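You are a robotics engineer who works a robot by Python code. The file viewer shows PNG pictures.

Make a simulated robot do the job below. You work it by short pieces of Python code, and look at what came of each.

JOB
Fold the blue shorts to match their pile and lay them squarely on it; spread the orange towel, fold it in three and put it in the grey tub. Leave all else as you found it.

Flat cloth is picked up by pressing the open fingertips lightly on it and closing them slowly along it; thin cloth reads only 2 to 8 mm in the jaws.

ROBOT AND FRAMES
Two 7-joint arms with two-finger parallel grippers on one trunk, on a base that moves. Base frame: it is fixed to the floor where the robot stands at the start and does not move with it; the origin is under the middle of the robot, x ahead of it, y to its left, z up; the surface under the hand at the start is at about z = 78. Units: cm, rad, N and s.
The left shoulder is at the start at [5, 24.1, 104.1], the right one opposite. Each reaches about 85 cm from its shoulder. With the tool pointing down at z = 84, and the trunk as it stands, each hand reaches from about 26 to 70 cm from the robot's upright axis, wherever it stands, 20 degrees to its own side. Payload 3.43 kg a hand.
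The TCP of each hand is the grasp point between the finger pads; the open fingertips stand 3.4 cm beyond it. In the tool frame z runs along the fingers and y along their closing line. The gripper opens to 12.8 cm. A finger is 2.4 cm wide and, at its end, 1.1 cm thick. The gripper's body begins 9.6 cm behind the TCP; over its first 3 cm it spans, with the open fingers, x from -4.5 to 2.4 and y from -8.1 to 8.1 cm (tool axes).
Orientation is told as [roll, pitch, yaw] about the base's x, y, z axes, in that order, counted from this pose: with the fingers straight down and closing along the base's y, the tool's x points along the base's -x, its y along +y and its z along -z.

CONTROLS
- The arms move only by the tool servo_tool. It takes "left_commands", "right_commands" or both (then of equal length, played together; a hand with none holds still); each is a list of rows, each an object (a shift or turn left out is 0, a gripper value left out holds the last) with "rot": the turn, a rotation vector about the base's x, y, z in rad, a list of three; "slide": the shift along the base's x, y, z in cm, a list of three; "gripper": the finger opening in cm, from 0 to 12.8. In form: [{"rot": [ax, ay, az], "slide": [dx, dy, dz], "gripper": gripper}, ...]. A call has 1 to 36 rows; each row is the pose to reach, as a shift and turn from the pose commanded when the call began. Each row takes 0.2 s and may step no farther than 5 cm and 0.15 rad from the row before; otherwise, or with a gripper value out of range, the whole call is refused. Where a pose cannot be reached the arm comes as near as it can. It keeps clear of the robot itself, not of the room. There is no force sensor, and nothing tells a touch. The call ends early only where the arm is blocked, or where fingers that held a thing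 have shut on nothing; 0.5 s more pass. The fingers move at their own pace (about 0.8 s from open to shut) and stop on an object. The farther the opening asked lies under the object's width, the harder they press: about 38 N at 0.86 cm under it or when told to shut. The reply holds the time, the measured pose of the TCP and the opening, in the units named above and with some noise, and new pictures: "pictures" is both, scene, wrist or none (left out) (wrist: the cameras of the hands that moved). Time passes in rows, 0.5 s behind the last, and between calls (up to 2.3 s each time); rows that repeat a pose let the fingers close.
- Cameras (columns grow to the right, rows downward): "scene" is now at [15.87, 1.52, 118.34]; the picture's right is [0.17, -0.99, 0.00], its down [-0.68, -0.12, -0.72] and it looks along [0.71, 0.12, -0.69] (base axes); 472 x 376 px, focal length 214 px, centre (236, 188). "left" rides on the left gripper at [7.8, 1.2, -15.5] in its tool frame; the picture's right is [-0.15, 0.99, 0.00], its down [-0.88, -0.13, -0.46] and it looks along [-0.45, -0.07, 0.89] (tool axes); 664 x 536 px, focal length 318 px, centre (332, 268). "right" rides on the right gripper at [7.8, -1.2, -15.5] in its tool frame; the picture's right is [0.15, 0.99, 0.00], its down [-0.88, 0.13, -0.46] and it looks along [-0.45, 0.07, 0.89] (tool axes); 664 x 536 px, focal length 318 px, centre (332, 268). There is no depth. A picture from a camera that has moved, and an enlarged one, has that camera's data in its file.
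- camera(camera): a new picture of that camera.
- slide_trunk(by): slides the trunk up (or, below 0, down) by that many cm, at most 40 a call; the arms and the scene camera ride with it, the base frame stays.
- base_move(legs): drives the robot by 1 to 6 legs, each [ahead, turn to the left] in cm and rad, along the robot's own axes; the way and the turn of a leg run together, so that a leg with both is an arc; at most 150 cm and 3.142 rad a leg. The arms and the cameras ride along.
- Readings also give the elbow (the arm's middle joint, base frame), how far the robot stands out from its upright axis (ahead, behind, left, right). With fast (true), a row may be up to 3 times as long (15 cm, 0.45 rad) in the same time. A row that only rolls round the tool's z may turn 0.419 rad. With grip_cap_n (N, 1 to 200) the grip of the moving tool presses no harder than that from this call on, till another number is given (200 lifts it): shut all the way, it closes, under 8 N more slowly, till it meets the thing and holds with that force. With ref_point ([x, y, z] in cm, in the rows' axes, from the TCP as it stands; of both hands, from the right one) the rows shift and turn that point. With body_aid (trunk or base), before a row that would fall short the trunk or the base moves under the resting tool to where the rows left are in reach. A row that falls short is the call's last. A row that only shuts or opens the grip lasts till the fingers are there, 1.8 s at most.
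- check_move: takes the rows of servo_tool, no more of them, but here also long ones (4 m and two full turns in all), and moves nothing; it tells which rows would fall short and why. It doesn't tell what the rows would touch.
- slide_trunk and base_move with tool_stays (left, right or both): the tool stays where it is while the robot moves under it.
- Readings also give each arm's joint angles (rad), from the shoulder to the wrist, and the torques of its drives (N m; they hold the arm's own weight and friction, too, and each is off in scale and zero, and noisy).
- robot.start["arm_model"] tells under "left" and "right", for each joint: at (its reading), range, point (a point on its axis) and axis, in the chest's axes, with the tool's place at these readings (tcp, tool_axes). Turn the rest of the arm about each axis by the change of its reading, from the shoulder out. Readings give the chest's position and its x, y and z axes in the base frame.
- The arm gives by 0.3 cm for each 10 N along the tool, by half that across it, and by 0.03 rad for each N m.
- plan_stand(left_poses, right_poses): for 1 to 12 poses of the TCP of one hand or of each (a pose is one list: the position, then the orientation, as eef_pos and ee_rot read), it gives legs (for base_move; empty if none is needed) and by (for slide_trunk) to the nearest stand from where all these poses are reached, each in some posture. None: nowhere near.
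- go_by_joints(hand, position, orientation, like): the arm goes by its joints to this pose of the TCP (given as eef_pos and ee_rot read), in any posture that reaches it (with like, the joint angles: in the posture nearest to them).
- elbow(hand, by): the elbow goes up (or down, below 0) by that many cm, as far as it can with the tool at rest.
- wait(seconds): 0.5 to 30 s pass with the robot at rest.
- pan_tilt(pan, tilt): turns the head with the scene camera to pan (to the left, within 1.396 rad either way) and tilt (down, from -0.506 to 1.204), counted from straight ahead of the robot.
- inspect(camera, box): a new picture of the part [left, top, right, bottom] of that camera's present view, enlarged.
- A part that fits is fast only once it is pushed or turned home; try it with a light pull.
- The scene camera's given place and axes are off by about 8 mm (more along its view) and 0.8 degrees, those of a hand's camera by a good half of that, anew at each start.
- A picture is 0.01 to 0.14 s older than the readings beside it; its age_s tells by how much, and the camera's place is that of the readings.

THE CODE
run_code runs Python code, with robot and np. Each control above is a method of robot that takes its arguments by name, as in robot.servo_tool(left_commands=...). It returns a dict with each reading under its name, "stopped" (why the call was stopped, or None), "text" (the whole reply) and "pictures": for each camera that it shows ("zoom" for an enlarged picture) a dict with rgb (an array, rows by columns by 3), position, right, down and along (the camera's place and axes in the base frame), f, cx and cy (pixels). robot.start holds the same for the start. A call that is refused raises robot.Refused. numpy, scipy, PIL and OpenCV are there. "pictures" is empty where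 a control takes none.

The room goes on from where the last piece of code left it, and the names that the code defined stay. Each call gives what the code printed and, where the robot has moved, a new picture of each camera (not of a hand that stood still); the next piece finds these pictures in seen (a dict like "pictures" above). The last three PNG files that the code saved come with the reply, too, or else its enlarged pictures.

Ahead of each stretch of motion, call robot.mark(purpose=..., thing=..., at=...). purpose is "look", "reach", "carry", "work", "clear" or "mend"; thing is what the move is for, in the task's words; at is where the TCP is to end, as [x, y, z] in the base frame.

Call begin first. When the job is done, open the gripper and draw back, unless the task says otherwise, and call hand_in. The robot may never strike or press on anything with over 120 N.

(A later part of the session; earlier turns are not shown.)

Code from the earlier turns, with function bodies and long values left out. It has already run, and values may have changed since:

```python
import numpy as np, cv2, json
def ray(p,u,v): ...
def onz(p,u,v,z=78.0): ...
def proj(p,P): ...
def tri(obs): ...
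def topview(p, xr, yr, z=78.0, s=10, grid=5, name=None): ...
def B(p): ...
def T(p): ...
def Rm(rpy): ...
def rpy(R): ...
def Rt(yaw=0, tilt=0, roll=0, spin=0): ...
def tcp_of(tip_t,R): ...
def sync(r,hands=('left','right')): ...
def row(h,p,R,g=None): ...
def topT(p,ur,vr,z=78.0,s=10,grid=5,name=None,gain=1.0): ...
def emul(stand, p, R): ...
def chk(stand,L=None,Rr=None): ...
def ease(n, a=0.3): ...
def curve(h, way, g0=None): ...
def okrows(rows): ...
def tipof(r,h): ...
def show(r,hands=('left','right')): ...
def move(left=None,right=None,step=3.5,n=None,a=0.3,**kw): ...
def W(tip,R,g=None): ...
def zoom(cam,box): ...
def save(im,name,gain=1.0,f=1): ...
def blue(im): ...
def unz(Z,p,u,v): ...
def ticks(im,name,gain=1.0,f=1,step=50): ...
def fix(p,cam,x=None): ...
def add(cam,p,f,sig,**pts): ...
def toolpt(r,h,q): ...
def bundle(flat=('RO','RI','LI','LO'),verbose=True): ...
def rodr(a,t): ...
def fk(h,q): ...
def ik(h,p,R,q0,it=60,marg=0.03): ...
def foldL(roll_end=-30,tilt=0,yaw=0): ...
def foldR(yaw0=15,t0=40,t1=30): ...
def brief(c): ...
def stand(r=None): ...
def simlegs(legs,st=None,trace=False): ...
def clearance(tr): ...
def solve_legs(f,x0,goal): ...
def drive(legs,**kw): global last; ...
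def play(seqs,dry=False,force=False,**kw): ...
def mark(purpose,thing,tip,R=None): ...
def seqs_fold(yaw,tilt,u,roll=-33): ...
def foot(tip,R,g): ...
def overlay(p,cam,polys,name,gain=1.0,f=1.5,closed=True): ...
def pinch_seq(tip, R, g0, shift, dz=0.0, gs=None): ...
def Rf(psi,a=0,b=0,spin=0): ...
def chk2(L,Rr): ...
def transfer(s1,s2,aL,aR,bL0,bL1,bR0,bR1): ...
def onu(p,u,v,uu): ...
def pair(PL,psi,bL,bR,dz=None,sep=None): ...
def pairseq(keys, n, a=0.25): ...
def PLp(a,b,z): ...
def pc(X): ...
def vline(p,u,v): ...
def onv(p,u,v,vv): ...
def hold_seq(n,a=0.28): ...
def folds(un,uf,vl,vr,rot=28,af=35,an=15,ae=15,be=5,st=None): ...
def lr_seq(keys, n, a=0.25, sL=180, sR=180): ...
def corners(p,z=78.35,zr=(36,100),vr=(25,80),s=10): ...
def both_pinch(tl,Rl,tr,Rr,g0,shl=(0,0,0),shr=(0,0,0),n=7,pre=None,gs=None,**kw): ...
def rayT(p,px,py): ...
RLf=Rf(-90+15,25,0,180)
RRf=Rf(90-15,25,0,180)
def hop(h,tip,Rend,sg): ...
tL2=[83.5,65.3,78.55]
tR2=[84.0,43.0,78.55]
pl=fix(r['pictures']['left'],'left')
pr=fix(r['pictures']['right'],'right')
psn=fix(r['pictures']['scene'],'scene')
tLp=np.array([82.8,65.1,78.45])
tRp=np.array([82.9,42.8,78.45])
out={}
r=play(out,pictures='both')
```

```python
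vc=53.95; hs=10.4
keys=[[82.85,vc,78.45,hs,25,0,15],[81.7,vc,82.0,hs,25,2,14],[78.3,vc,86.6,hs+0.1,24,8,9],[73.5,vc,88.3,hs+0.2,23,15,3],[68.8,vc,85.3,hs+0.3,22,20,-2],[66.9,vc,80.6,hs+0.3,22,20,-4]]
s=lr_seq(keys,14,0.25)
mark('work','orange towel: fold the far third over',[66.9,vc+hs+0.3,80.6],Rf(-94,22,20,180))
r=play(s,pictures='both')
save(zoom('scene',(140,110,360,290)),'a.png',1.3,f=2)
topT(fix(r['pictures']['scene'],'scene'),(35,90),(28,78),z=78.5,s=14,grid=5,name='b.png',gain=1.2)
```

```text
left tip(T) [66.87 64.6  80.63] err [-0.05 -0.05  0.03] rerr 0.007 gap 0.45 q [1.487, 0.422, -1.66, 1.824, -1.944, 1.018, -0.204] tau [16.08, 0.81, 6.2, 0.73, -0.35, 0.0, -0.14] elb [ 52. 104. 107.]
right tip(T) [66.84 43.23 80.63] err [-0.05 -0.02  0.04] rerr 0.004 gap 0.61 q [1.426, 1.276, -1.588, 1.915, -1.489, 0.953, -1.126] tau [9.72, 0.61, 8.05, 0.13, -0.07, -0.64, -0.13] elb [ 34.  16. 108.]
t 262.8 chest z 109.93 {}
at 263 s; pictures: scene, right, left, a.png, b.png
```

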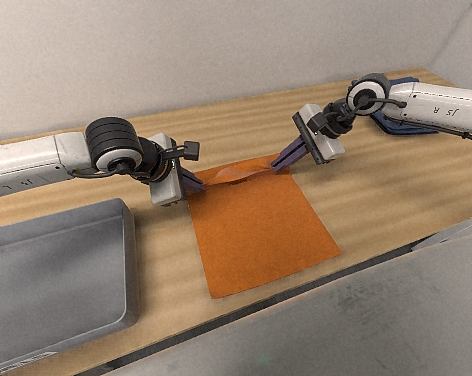

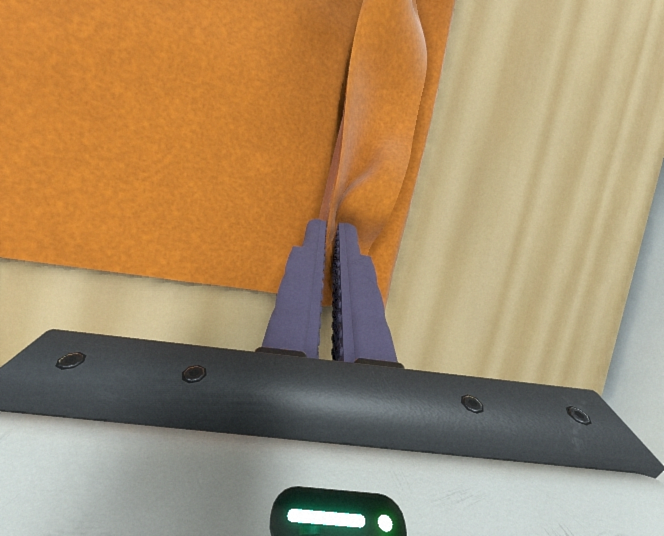

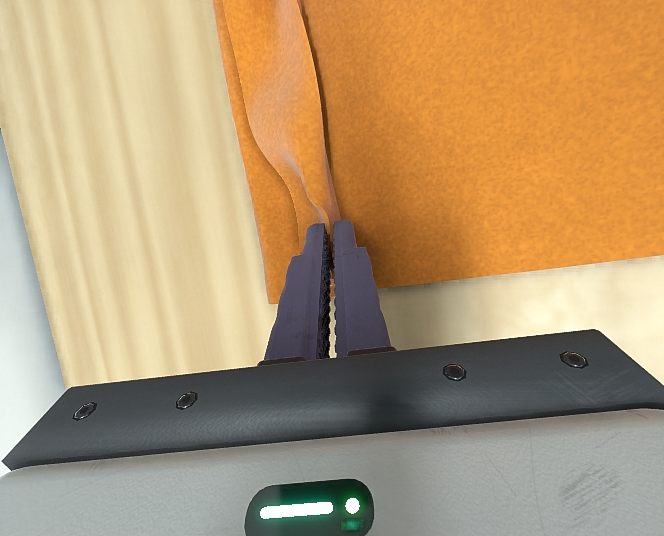

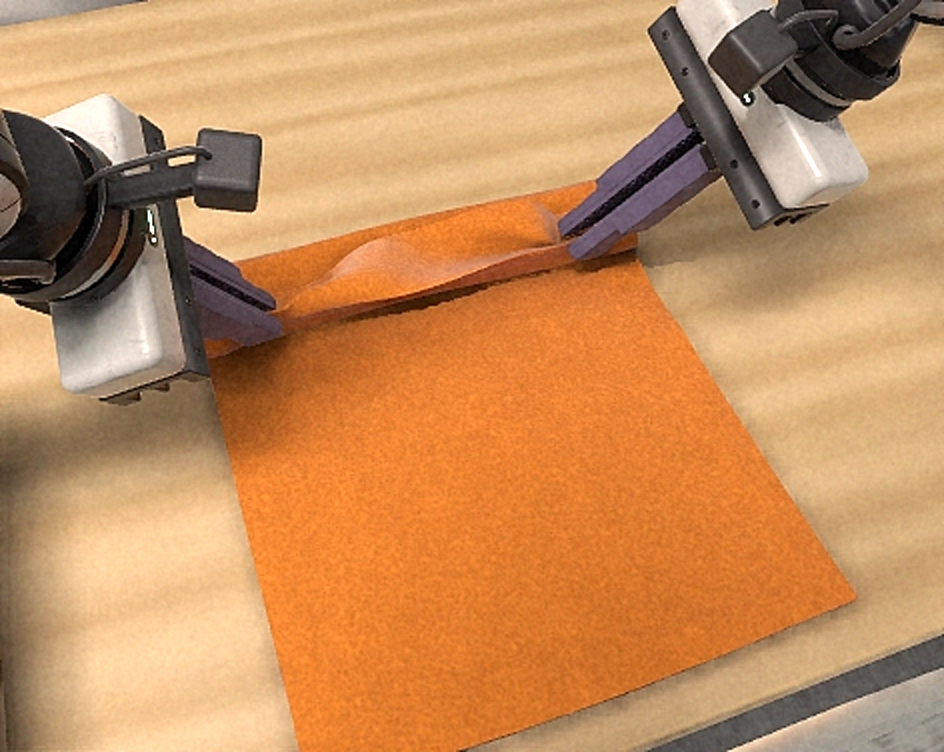

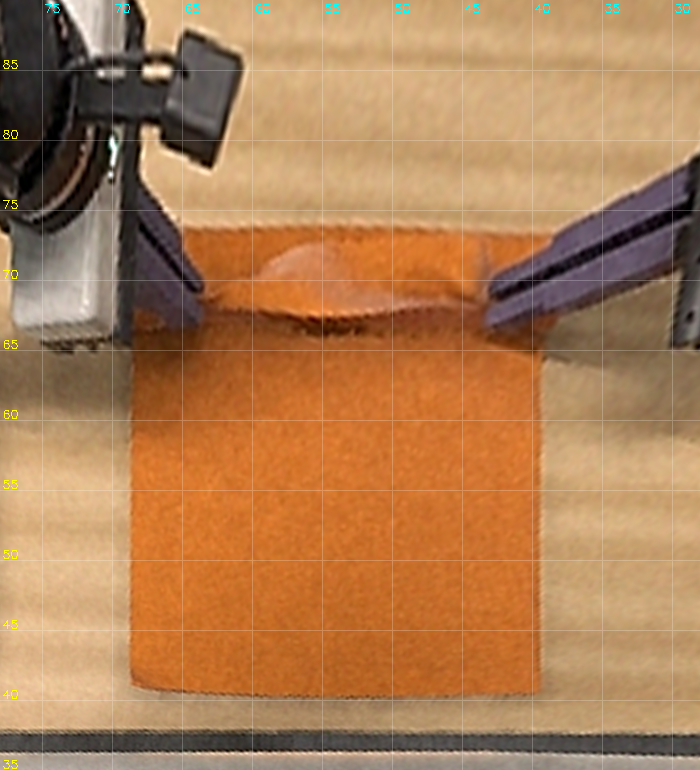

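```python
pl=fix(r['pictures']['left'],'left'); pr=fix(r['pictures']['right'],'right'); psn=fix(r['pictures']['scene'],'scene')
for zz in (78.8,79.4,80):
    print(zz,'L',[np.round(T(onz(pl,x,y,zz)),1).tolist()[:2] for x,y in ((269,302),(245,150),(216,2))],'R',[np.round(T(onz(pr,x,y,zz)),1).tolist()[:2] for x,y in ((388,300),(423,150),(454,2))],
      'S',[np.round(T(onz(psn,x,y,zz)),1).tolist()[:2] for x,y in ((200,170),(235,161),(275,154))])
print(T(pl['position']),T(pr['position']))
print('hem R',[np.round(T(onz(pr,x,y,81)),1).tolist()[:2] for x,y in ((372,250),(405,185),(427,60))],'hem L',[np.round(T(onz(pl,x,y,81)),1).tolist()[:2] for x,y in ((298,240),(290,190),(255,145),(228,10))])
save(zoom('left',(180,0,420,320)),'b.png',1.0,f=1.2); save(zoom('right',(260,0,500,320)),'c.png',1.4,f=1.2)
```

```text
78.8 L [[73.8, 68.2], [73.1, 56.7], [73.0, 46.0]] R [[73.4, 39.9], [73.6, 51.3], [73.6, 61.9]] S [[73.9, 63.2], [74.2, 52.6], [73.1, 40.2]]
79.4 L [[73.3, 68.1], [72.7, 56.9], [72.6, 46.6]] R [[72.9, 39.9], [73.2, 51.1], [73.1, 61.4]] S [[73.4, 63.2], [73.6, 52.8], [72.6, 40.5]]
80 L [[72.9, 68.0], [72.3, 57.2], [72.2, 47.2]] R [[72.5, 40.0], [72.8, 50.8], [72.7, 60.8]] S [[72.8, 63.3], [73.0, 53.0], [72.0, 40.9]]
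[58.96572811 65.12139652 99.02177751] [59.48610624 42.87111894 98.98732643]
hem R [[69.8, 43.3], [71.3, 47.9], [70.9, 55.8]] hem L [[69.0, 64.2], [68.8, 61.0], [70.7, 57.5], [70.7, 49.0]]
at 263 s; pictures: b.png, c.png
```

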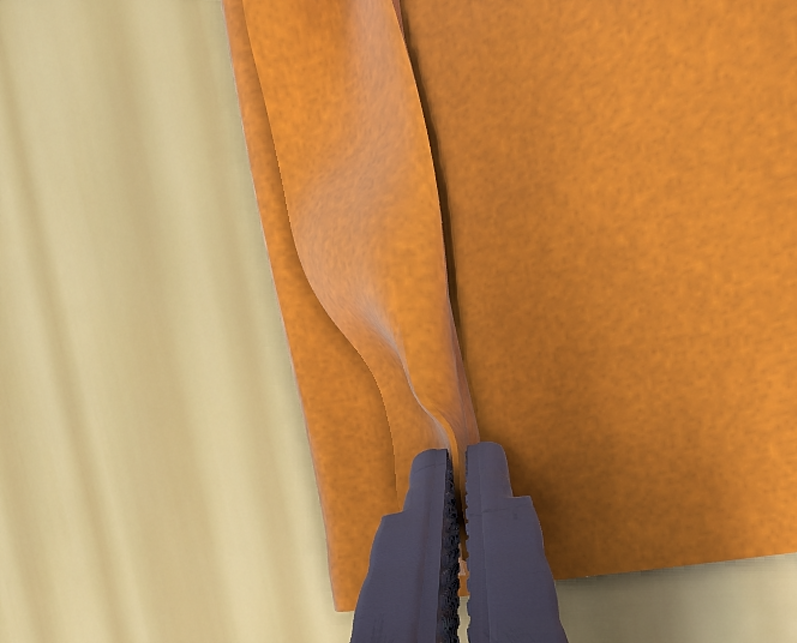

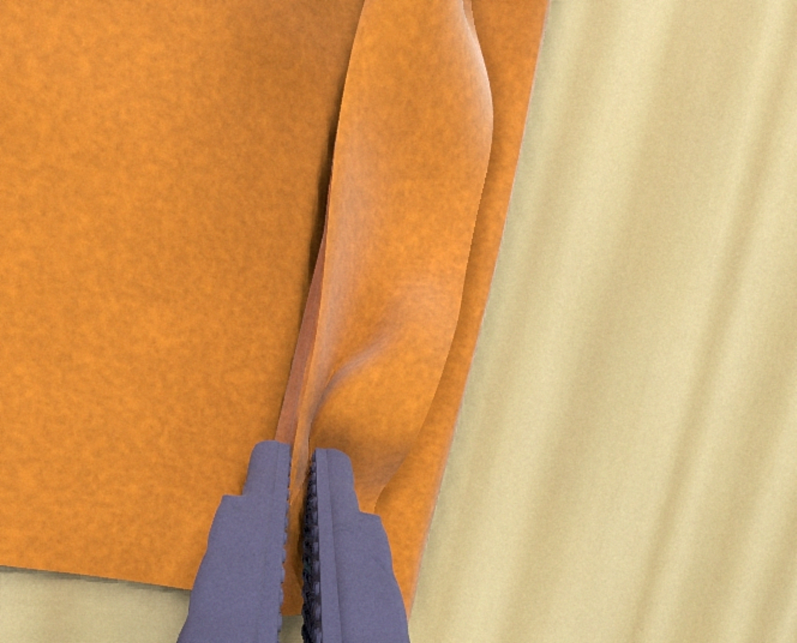

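```python
def lr_rows(rows,vc):
    # rows: u, z, half separation, a, b, rot, g
    L=[];Rr_=[]
    for u,z,hs_,aa,bb,ro,g in rows:
        Rl=Rf(-90+ro,aa,bb,180); Rr=Rf(90-ro,aa,-bb,180)
        L.append((tcp_of([u,vc+hs_,z],Rl),Rl,g)); Rr_.append((tcp_of([u,vc-hs_,z],Rr),Rr,g))
    return {'left':L,'right':Rr_}
rows=[(67.5,80.6,10.7,22,18,-4,1.6),(67.6,80.5,10.7,22,14,-3,2.8),(67.1,80.4,10.7,21,9,-2,4.0),(66.2,80.2,10.7,20,4,-1,5.2),(65.0,80.05,10.8,20,1,0,6.4),(63.4,80.0,10.9,20,0,0,7.2),
      (61.6,79.95,11.0,20,0,0,7.5),(59.7,79.95,11.0,20,0,0,7.5),(57.8,79.95,11.1,20,0,0,7.5),(55.9,79.95,11.2,19,0,0,7.5),(54.0,80.2,11.3,18,0,0,7.5),(52.0,81.2,11.5,17,0,0,7.1),(49.8,82.5,11.7,16,0,0,6.8),(47.7,83.4,11.9,15,0,0,6.5),(46.3,83.6,12.0,15,0,0,6.5),(45.7,83.5,12.0,15,0,0,6.5)]
s=lr_rows(rows,vc)
mark('clear','orange towel: let go of the far third and brush its hem flat',[45.7,vc+12,83.5],Rf(-90,15,0,180))
r=play(s,pictures='both')
save(zoom('scene',(140,110,360,290)),'a.png',1.3,f=2)
topT(fix(r['pictures']['scene'],'scene'),(35,90),(28,78),z=78.7,s=14,grid=5,name='b.png',gain=1.2)
```

```text
left tip(T) [45.71 65.92 83.52] err [ 0.   -0.03  0.03] rerr 0.004 gap 6.44 q [1.595, 0.339, -1.604, 2.227, -1.653, 1.29, 0.326] tau [12.81, 0.53, 5.6, 0.03, 0.02, -0.36, -0.09] elb [ 53. 102. 111.]
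right tip(T) [45.7  41.91 83.48] err [-0.01 -0.02 -0.01] rerr 0.007 gap 6.52 q [1.482, 1.618, -1.501, 2.445, -1.407, 1.365, -0.766] tau [4.2, -0.11, 6.05, -0.99, 0.36, -0.34, 0.0] elb [ 24.  14. 110.]
t 266.7 chest z 109.98 {}
at 267 s; pictures: scene, right, left, a.png, b.png
```

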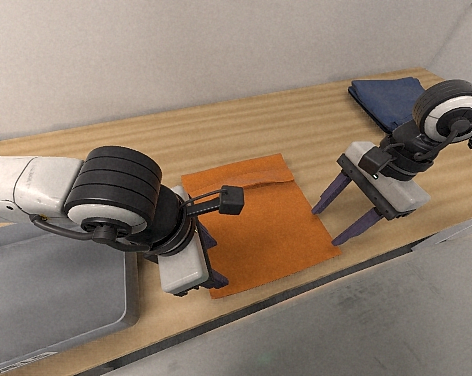

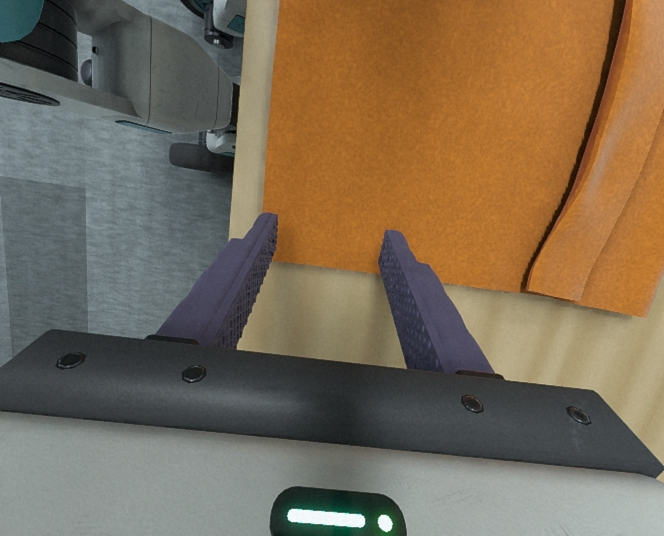

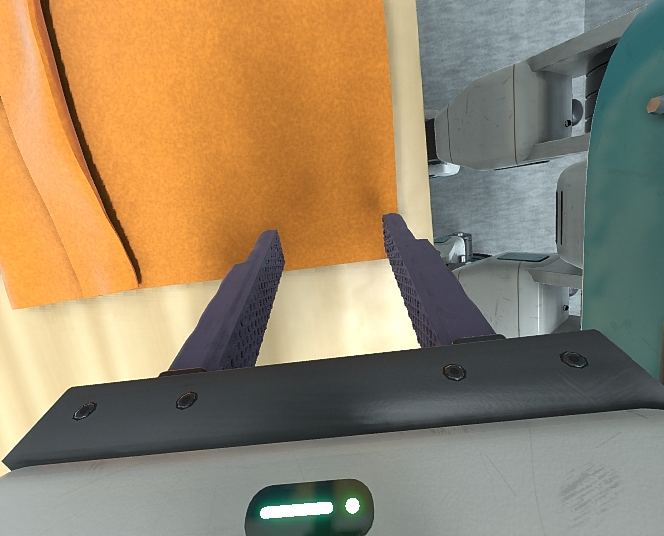

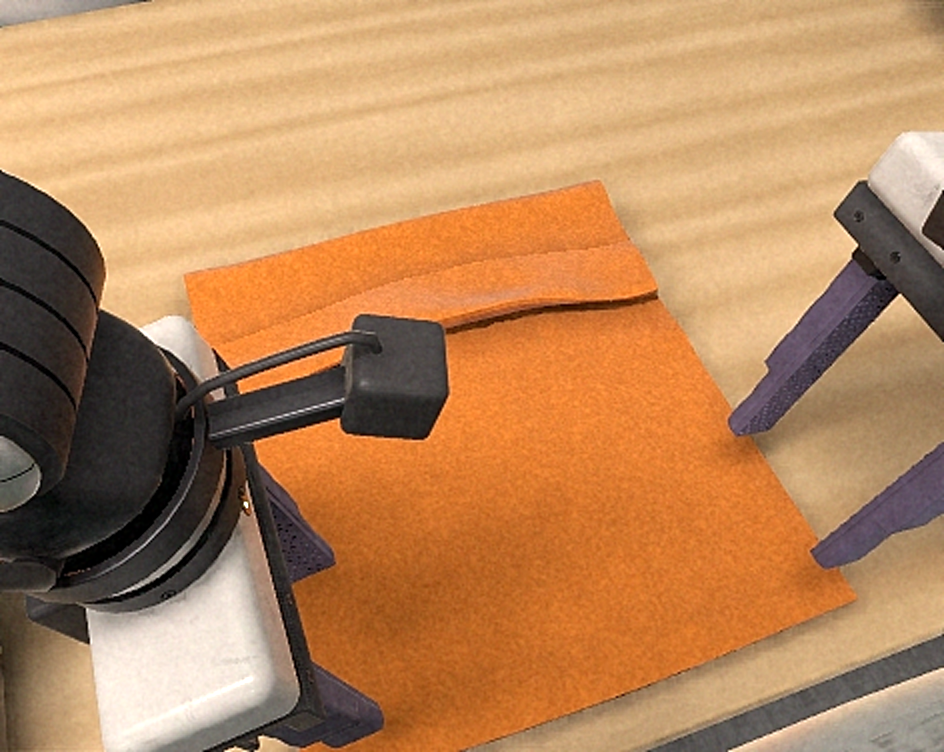

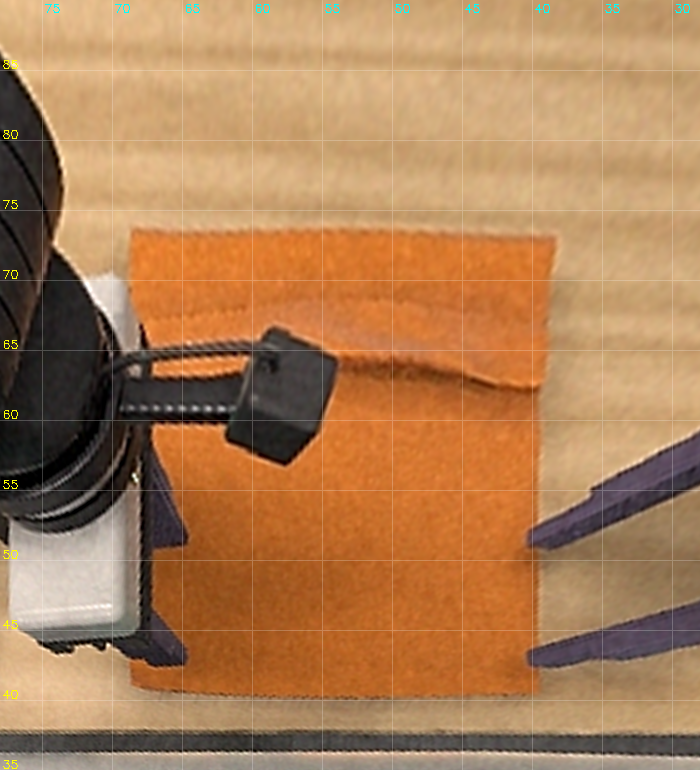

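```python
pl=fix(r['pictures']['left'],'left'); pr=fix(r['pictures']['right'],'right'); psn=fix(r['pictures']['scene'],'scene')
f=lambda p,pts,z:[np.round(T(onz(p,x,y,z)),1).tolist()[:2] for x,y in pts]
print('L hem',f(pl,((83,298),(68,255),(40,200),(12,135)),79.0),'fold',f(pl,((138,287),(120,240),(90,180),(60,80)),79.0),'crease',f(pl,((14,308),(2,265)),78.9))
print('R hem',f(pr,((578,303),(600,255),(630,190),(660,118)),79.0),'fold',f(pr,((528,290),(550,240),(580,170),(610,70)),79.0),'crease',f(pr,((643,316),(660,275)),78.9))
print('S hem',f(psn,[(140+x/944*220,113+y/752*175) for x,y in ((225,345),(330,305),(450,268),(550,250),(628,241))],79.0))
print('near edge',f(pl,((386,5),(397,200)),78.3),f(pr,((280,5),(265,200)),78.3))
def revpinch(uf,g0,g1,dg,z,hs_,aa,sgn=-1,dh=0.08,lead=1):
    # the finger on the side opposite to sgn stays with its inner face at uf; the other goes sgn-wards
    gs=list(np.arange(g0+dg,g1+1e-6,dg)); rows=[]
    gg=[g0]*lead+gs
    for i,g in enumerate(gg):
        gc=gs[min(i,len(gs)-1)]
        rows.append((uf+sgn*g/2,z+dh/2,hs_,aa,sgn*np.degrees(np.arctan(dh/(g+1.1))),0,float(gc)))
    return rows
vc=54.0
rows=revpinch(70.8,1.2,11.0,0.7,78.5,11,8)
R1=lr_rows([(70.2,78.54,11,8,-2,0,1.2)],vc)
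pre={}
for h,sg in (('left',1),('right',-1)):
    Re=R1[h][0][1]; t=np.array([70.2,vc+sg*11,78.54])
    fcv,_=curve(h,[W(t+[-10,sg*0.4,5.5],Re,2.5),W(t+[-0.6,0,2.6],Re,1.2),W(t,Re,1.2)])
    pre[h]=[fcv(x) for x in ease(11,0.3)]
post=lr_rows([(65.1,79.4,11,8,0,0,11),(64.0,81.3,11.1,9,0,0,10.5),(62,83,11.3,10,0,0,9.5)],vc)
mid=lr_rows(rows,vc)
seq={h:pre[h]+mid[h]+post[h] for h in pre}
print(len(seq['left']),[okrows([row(h,p,R) for p,R,g in seq[h]]) for h in seq]); play(seq,dry=True)
```

```text
L hem [[67.0, 68.4], [67.1, 64.7], [67.9, 60.3], [68.4, 55.4]] fold [[62.2, 68.1], [62.5, 64.2], [63.5, 59.4], [63.6, 52.4]] crease [[73.4, 68.5], [73.0, 64.8]]
R hem [[66.8, 39.2], [67.3, 43.3], [68.0, 48.4], [68.4, 53.6]] fold [[62.4, 39.7], [63.0, 43.8], [63.7, 49.2], [63.7, 56.0]] crease [[72.8, 38.8], [72.9, 42.4]]
S hem [[66.5, 66.9], [67.4, 60.1], [67.9, 51.9], [67.3, 45.1], [66.4, 39.9]]
near edge [[40.1, 51.2], [40.6, 64.2]] [[40.4, 56.6], [40.7, 43.7]]
29 [True, True]
CHECK: OK
at 267 s; pictures: scene
```

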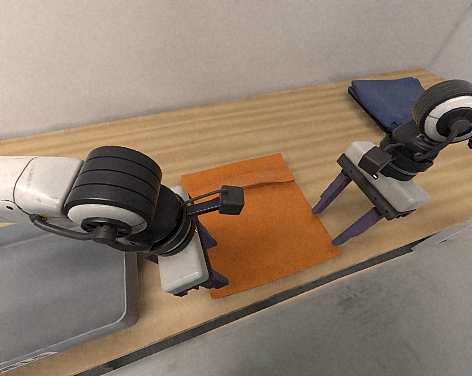

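```python
seq={h:pre[h]+mid[h] for h in pre}
mark('mend','orange towel: unroll the turned-back hem',[65.3,65,78.54],Rf(-90,8,0,180))
r=play(seq,pictures='both')
save(zoom('scene',(140,110,360,290)),'a.png',1.3,f=2)
topT(fix(r['pictures']['scene'],'scene'),(35,90),(28,78),z=78.7,s=14,grid=5,name='b.png',gain=1.2)
```

```text
left tip(T) [65.5  64.94 78.79] err [ 0.18 -0.04  0.24] rerr 0.009 gap 10.98 q [1.529, 0.157, -1.656, 1.403, -1.548, 1.337, -0.33] tau [14.68, -0.01, 4.03, 0.99, 0.92, 0.49, -0.05] elb [ 54.  96. 108.]
right tip(T) [65.52 43.04 78.82] err [0.2  0.05 0.28] rerr 0.010 gap 10.96 q [1.482, 0.983, -1.59, 1.719, -1.529, 1.395, -0.85] tau [9.94, 0.82, 5.84, 1.07, 0.42, 0.36, 0.12] elb [ 42.  21. 108.]
t 272.5 chest z 109.87 {}
at 272 s; pictures: scene, right, left, a.png, b.png
```

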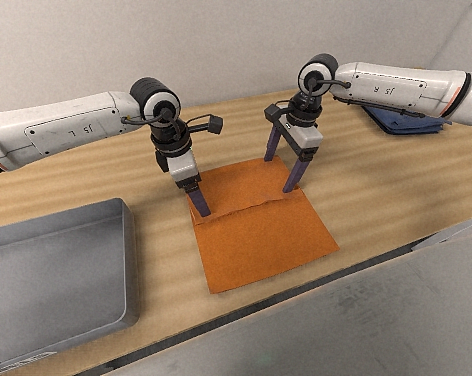

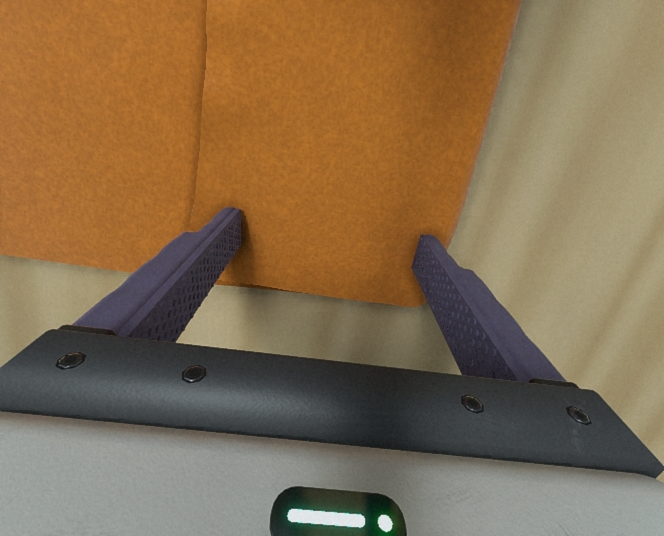

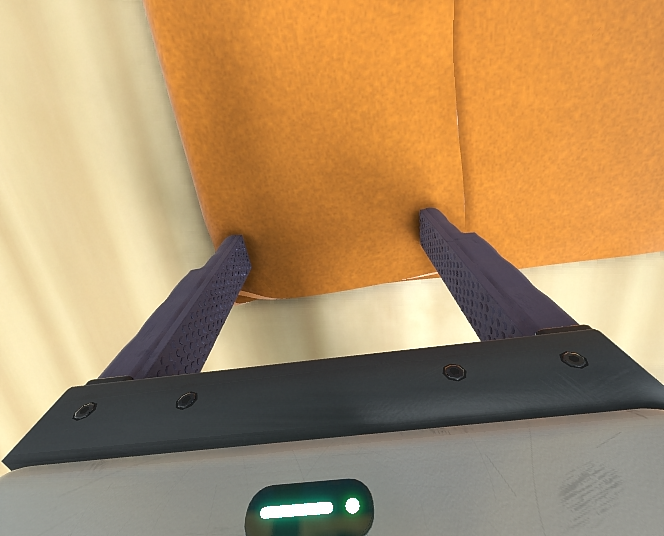

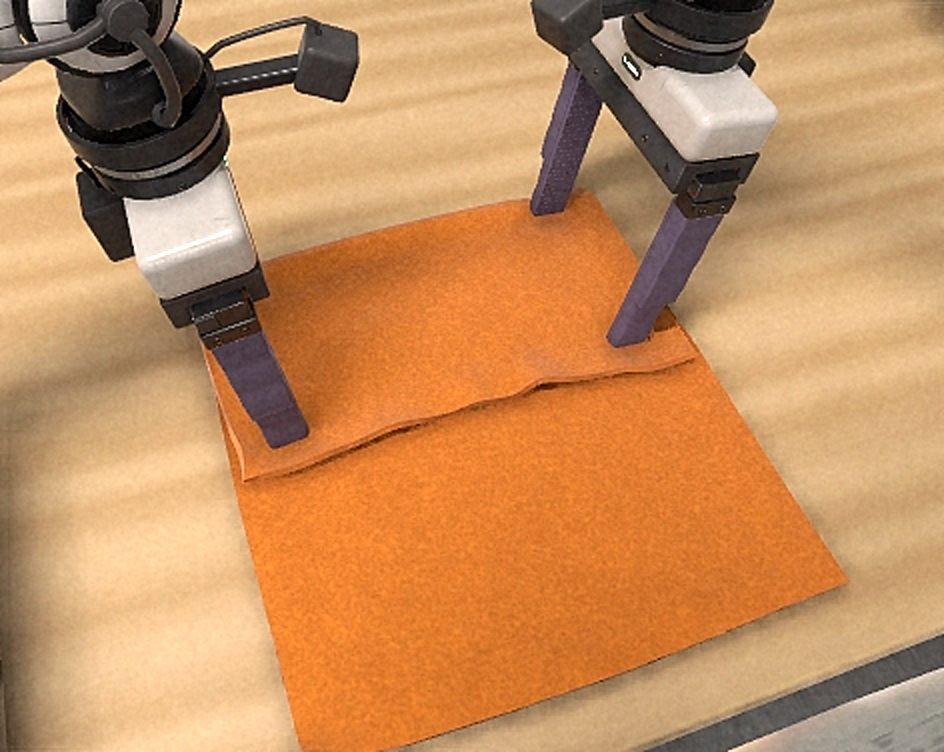

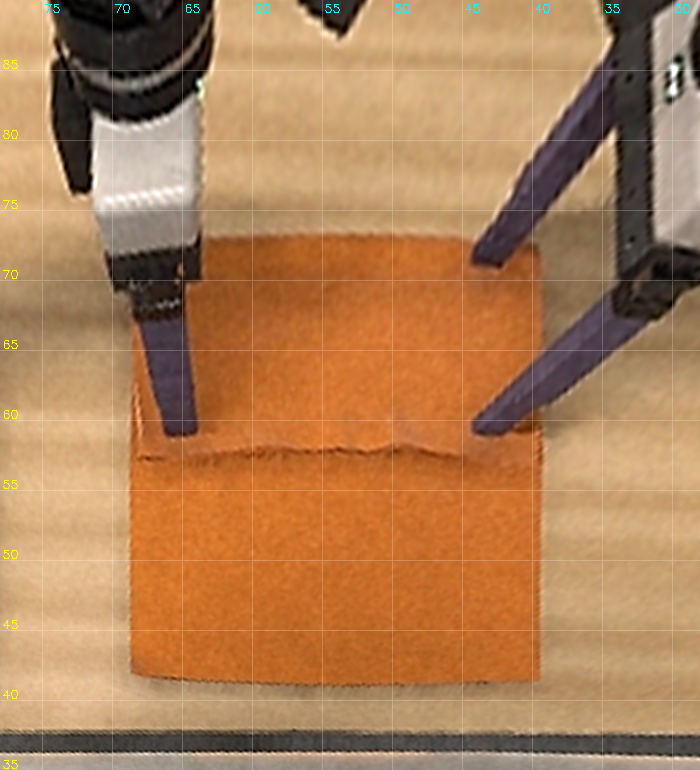

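```python
save(zoom('scene',(185,185,310,235)),'a.png',1.3,f=2)
save(zoom('left',(380,0,560,300)),'b.png',1.0,f=1.3); save(zoom('right',(120,0,300,300)),'c.png',1.5,f=1.3)
pl=fix(r['pictures']['left'],'left'); pr=fix(r['pictures']['right'],'right'); psn=fix(r['pictures']['scene'],'scene')
f=lambda p,pts,z:[np.round(T(onz(p,x,y,z)),1).tolist()[:2] for x,y in pts]
print('L hem',f(pl,((465,225),(459,120),(454,10)),78.8),'crease',f(pl,((213,245),(180,130),(147,5)),79.0))
print('R hem',f(pr,((191,225),(199,140),(206,10)),78.8),'crease',f(pr,((452,240),(485,130),(520,5)),79.0))
print(corners(psn))
```

```text
L hem [[57.3, 65.1], [57.6, 59.1], [57.8, 54.0]] crease [[72.9, 64.2], [73.1, 57.4], [73.0, 51.6]]
R hem [[57.1, 42.9], [57.6, 47.7], [57.8, 53.8]] crease [[73.0, 44.3], [73.1, 50.6], [73.1, 56.3]]
({'NL': array([42. , 68.4]), 'NR': array([41.7, 39.3]), 'FL': array([73.2, 63.1]), 'FR': array([72.7, 39.5])}, np.float64(865.4))
at 272 s; pictures: a.png, b.png, c.png
```

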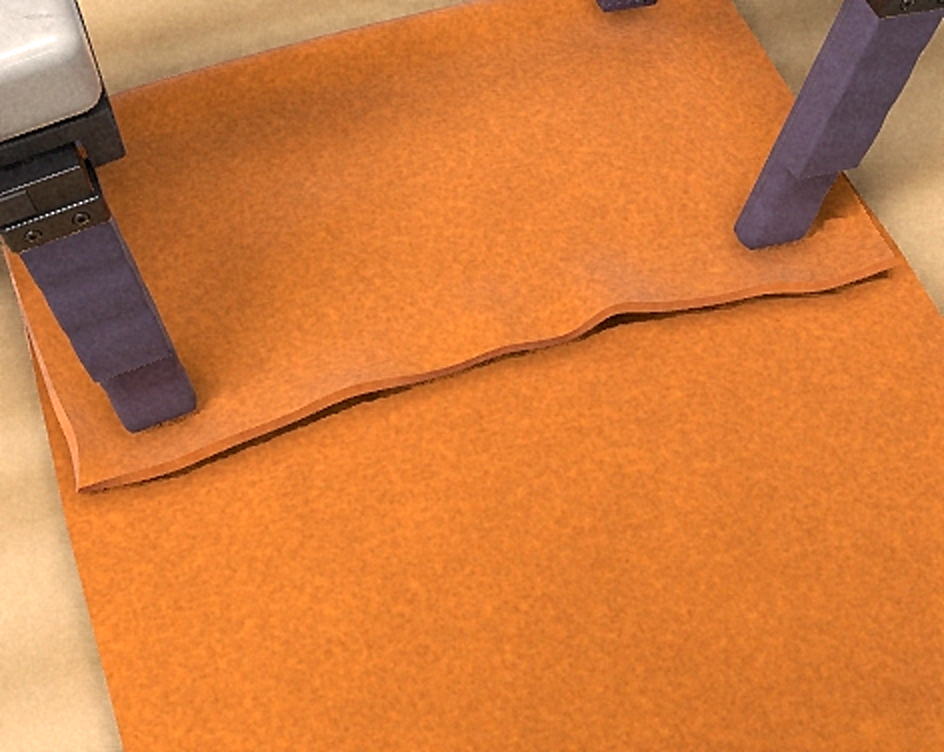

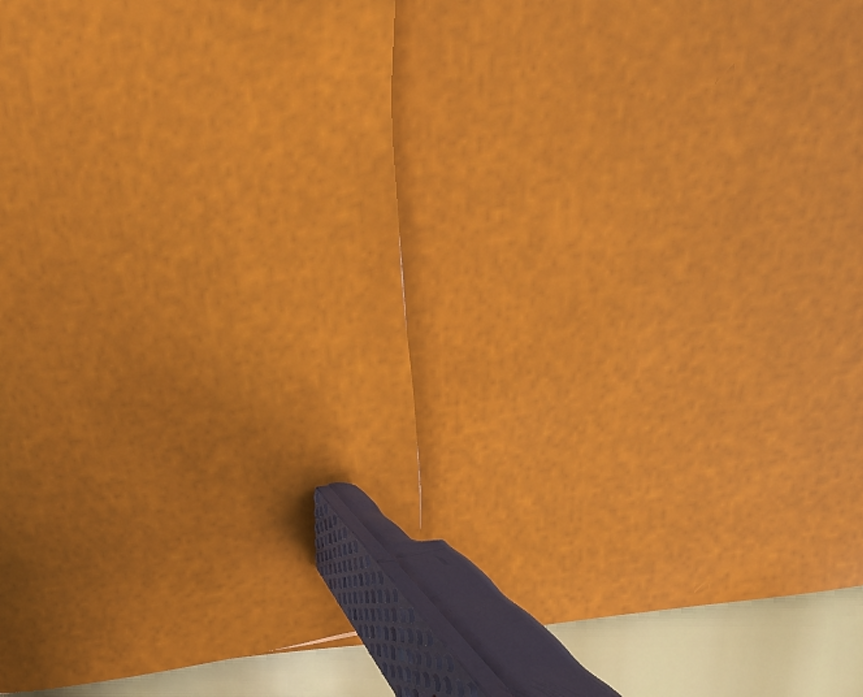

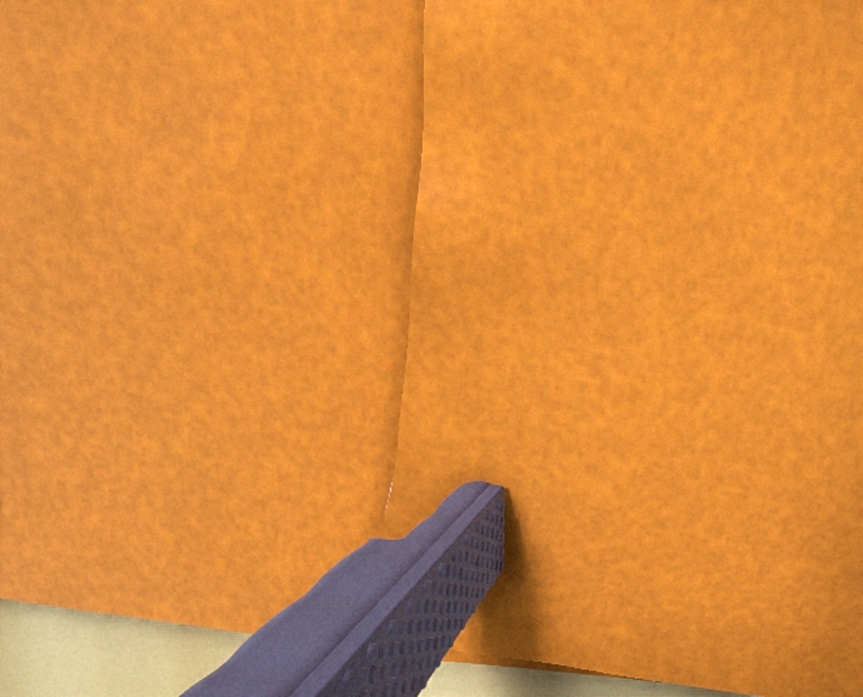

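```python
RLn=Rf(-90,12,0,180); RRn=Rf(90,12,0,180)
tLn=np.array([45.9,66.2,78.2]); tRn=np.array([45.8,41.5,78.2])
out={}
for h,t,R,sg in (('left',tLn,RLn,1),('right',tRn,RRn,-1)):
    way=[W([64.6,54+sg*11,81.3],Rf(-90*sg,8,0,180),11),W([56,54+sg*11.5,83.5],Rf(-90*sg,10,0,180),8),W(t+[0.8,0,2.8],R,6.2),W(t,R,6.2)]
    fcv,_=curve(h,way)
    out[h]=[fcv(x) for x in ease(12,0.3)]+pinch_seq(t,R,6.2,(2.9,0,0),gs=[g for g in np.arange(6.2-0.55,1.6,-0.55)]+[1.1,0])
print(len(out['left']),[okrows([row(h,p,R) for p,R,g in out[h]]) for h in out])
mark('reach','orange towel: near corners',tLn+[2.9,0,0],RLn)
r=play(out,pictures='both')
save(zoom('scene',(140,130,360,310)),'a.png',1.3,f=2)
topT(fix(r['pictures']['scene'],'scene'),(35,90),(28,78),z=78.7,s=14,grid=5,name='b.png',gain=1.2)
```

```text
22 [True, True]
left tip(T) [48.58 66.11 78.54] err [-0.21 -0.09  0.34] rerr 0.002 gap 1.01 q [1.534, 0.311, -1.709, 2.098, -1.723, 1.257, 0.232] tau [11.84, 0.95, 3.56, -0.33, -0.75, 0.13, -0.08] elb [ 53. 101. 108.]
right tip(T) [48.52 41.58 78.56] err [-0.17  0.08  0.36] rerr 0.003 gap 0.72 q [1.405, 1.487, -1.597, 2.342, -1.571, 1.286, -0.737] tau [4.38, 0.66, 4.72, -0.58, -0.45, -0.52, 0.09] elb [ 28.  15. 109.]
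t 277.5 chest z 109.83 {}
at 277 s; pictures: scene, right, left, a.png, b.png
```

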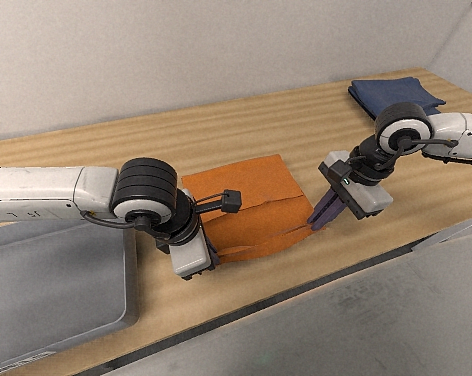

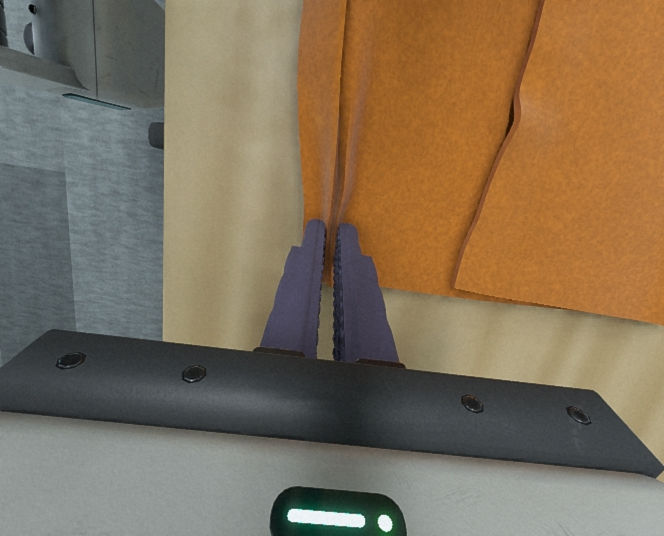

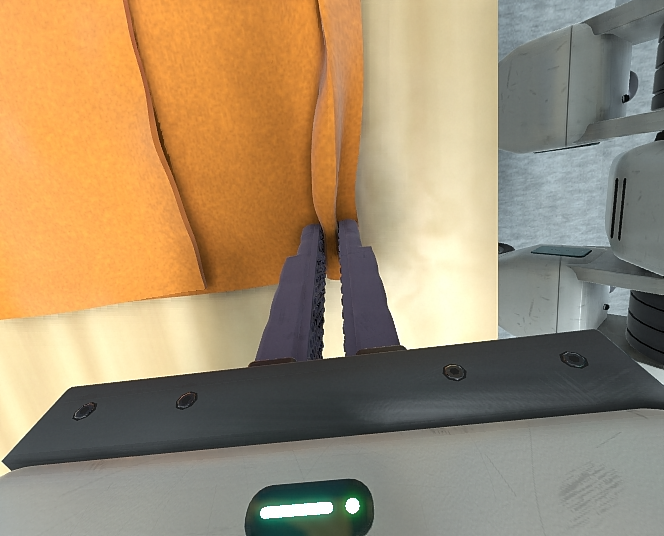

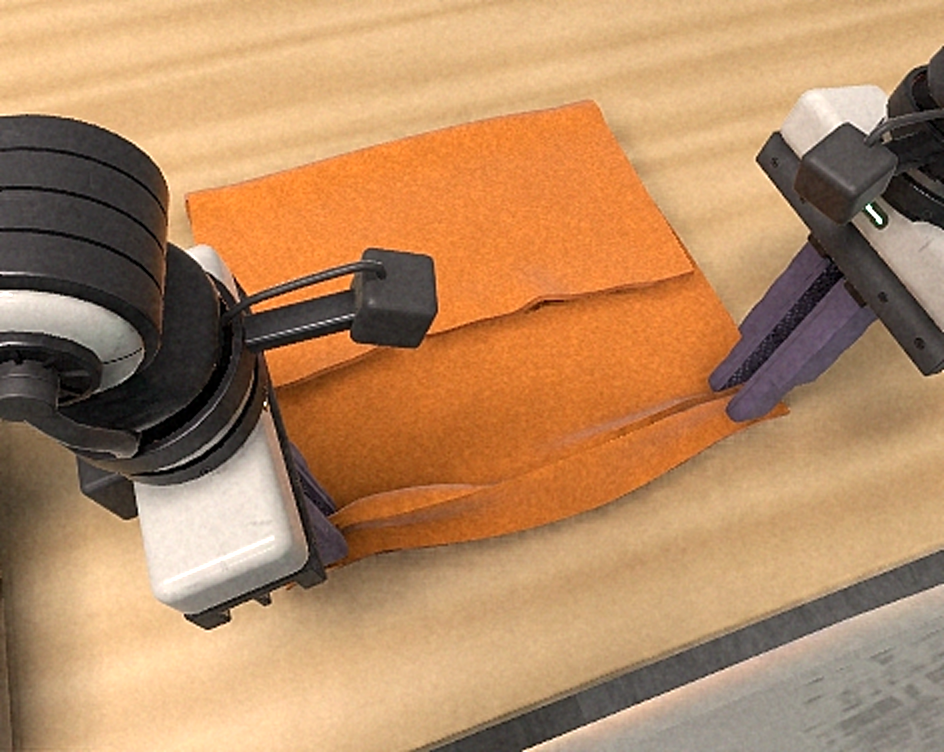

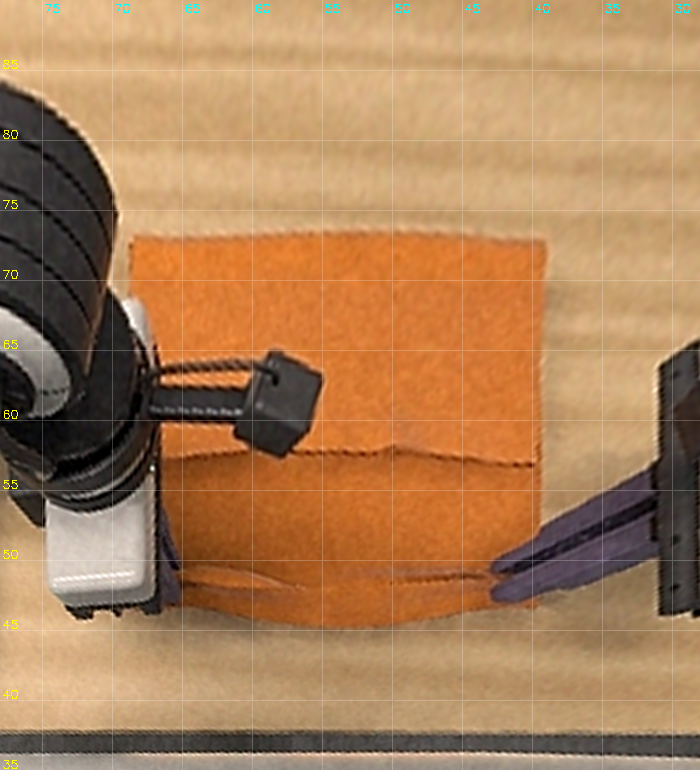

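```python
vc=53.85; hs=12.35
keys=[[48.75,vc,78.2,hs,12,0,0],[49.6,vc,81.4,hs,12,-2,0],[52.3,vc,84.9,hs,12,-7,0],[56.6,vc,86.2,hs,12,-13,0],[60.9,vc,84.4,hs,12,-18,0],[63.0,vc,80.9,hs,12,-20,0]]
s=lr_seq(keys,13,0.25)
mark('work','orange towel: fold the near third over',[63.0,vc+hs,80.9],Rf(-90,12,-20,180))
r=play(s,pictures='both')
save(zoom('scene',(140,120,360,300)),'a.png',1.3,f=2)
topT(fix(r['pictures']['scene'],'scene'),(35,90),(28,78),z=78.9,s=14,grid=5,name='b.png',gain=1.2)
```

```text
left tip(T) [63.   66.2  80.87] err [-0.01 -0.01 -0.03] rerr 0.004 gap 0.49 q [1.475, 0.138, -1.555, 1.136, -1.255, 1.541, -0.553] tau [19.75, 0.61, 5.41, 1.1, 0.58, 0.42, -0.01] elb [ 54.  96. 107.]
right tip(T) [63.02 41.48 80.92] err [ 0.01 -0.01  0.02] rerr 0.007 gap 0.7 q [1.482, 0.866, -1.567, 1.372, -1.262, 1.689, -1.021] tau [15.36, 0.83, 7.38, 0.1, 0.18, 0.21, 0.15] elb [ 45.  23. 108.]
t 280.6 chest z 110.01 {}
at 281 s; pictures: scene, right, left, a.png, b.png
```

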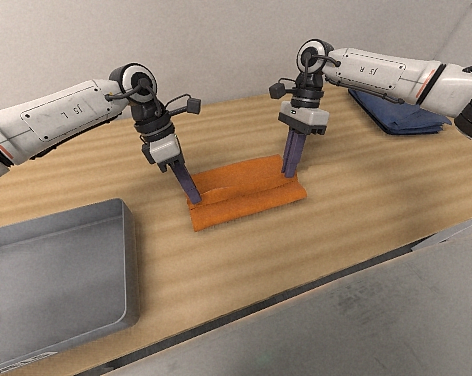

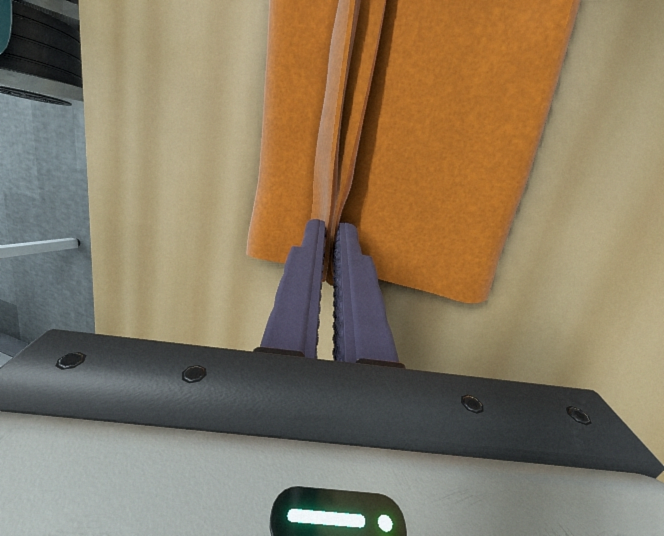

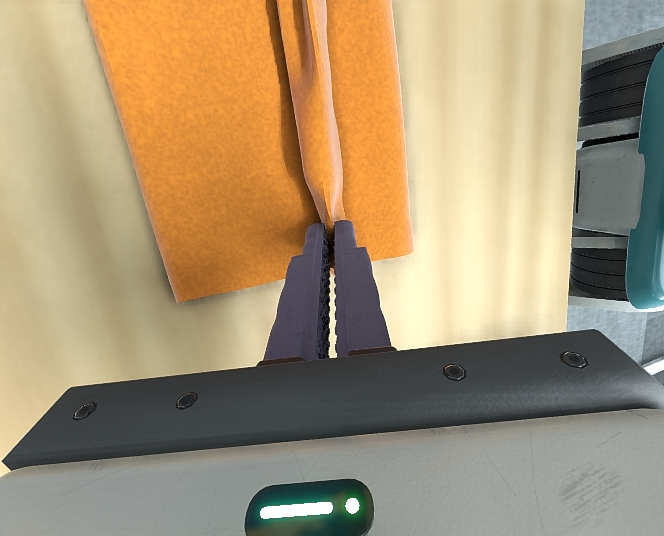

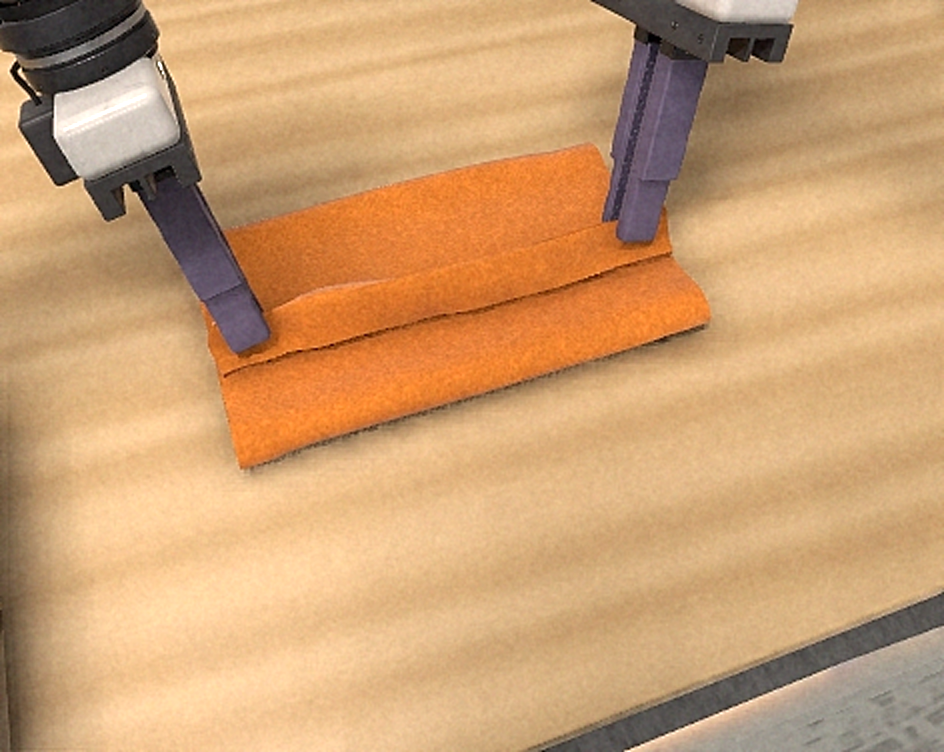

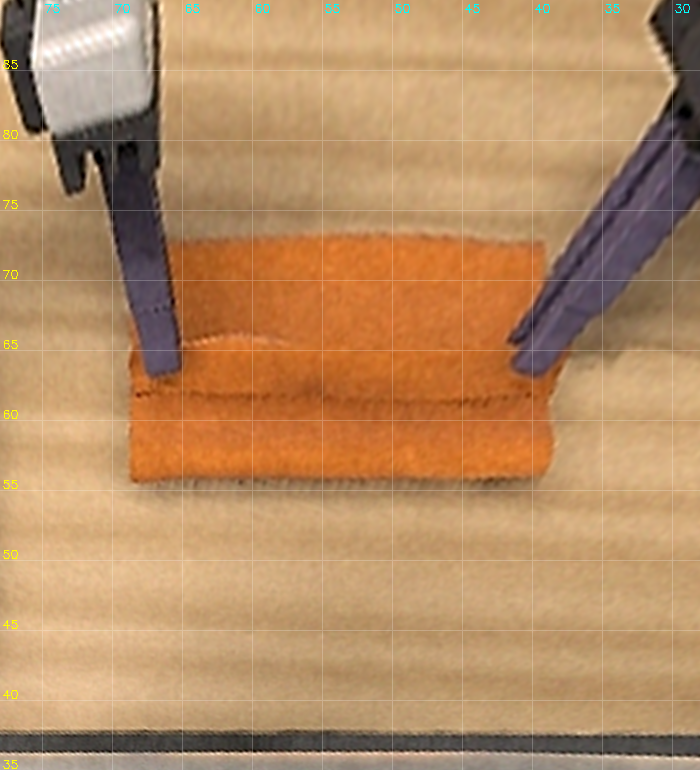

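```python
rows=[(63.7,80.9,12.35,12,-20,0,0),(64.6,80.9,12.35,12,-21,0,0),(65.0,80.9,12.35,12,-22,0,1.6),(65.3,81.0,12.35,12,-22,0,2.8),(65.8,81.4,12.35,12,-21,0,3.4),(66.3,82.3,12.3,12,-18,0,3.6),(66.2,83.5,12.2,11,-14,0,3.6),
      (65.0,84.4,11.9,10,-9,0,3.0),(63.1,84.5,11.5,9,-4,0,2.2),(61.2,83.8,11.2,8,0,0,1.5),(60.2,82.9,11.0,8,2,0,1.2),(60.0,82.4,11.0,8,2,0,1.2)]
s=lr_rows(rows,vc)
mark('clear','orange towel: let go of the near third',[60,vc+11,82.4],Rf(-90,8,2,180))
r=play(s,pictures='both')
save(zoom('scene',(140,120,360,300)),'a.png',1.3,f=2)
topT(fix(r['pictures']['scene'],'scene'),(45,85),(28,78),z=79.1,s=14,grid=5,name='b.png',gain=1.2)
```

```text
left tip(T) [59.98 64.79 82.43] err [-0.02 -0.06  0.04] rerr 0.005 gap 1.19 q [1.635, 0.208, -1.665, 1.681, -1.538, 1.344, -0.099] tau [16.35, 0.09, 6.57, -0.45, 0.13, -0.07, -0.11] elb [ 54.  98. 112.]
right tip(T) [59.98 42.86 82.42] err [-0.02  0.    0.02] rerr 0.003 gap 1.21 q [1.571, 1.152, -1.593, 2.002, -1.513, 1.421, -0.726] tau [10.47, -0.35, 7.6, 0.21, 0.08, -0.38, 0.12] elb [ 38.  18. 110.]
t 283.5 chest z 109.83 {}
at 283 s; pictures: scene, right, left, a.png, b.png
```

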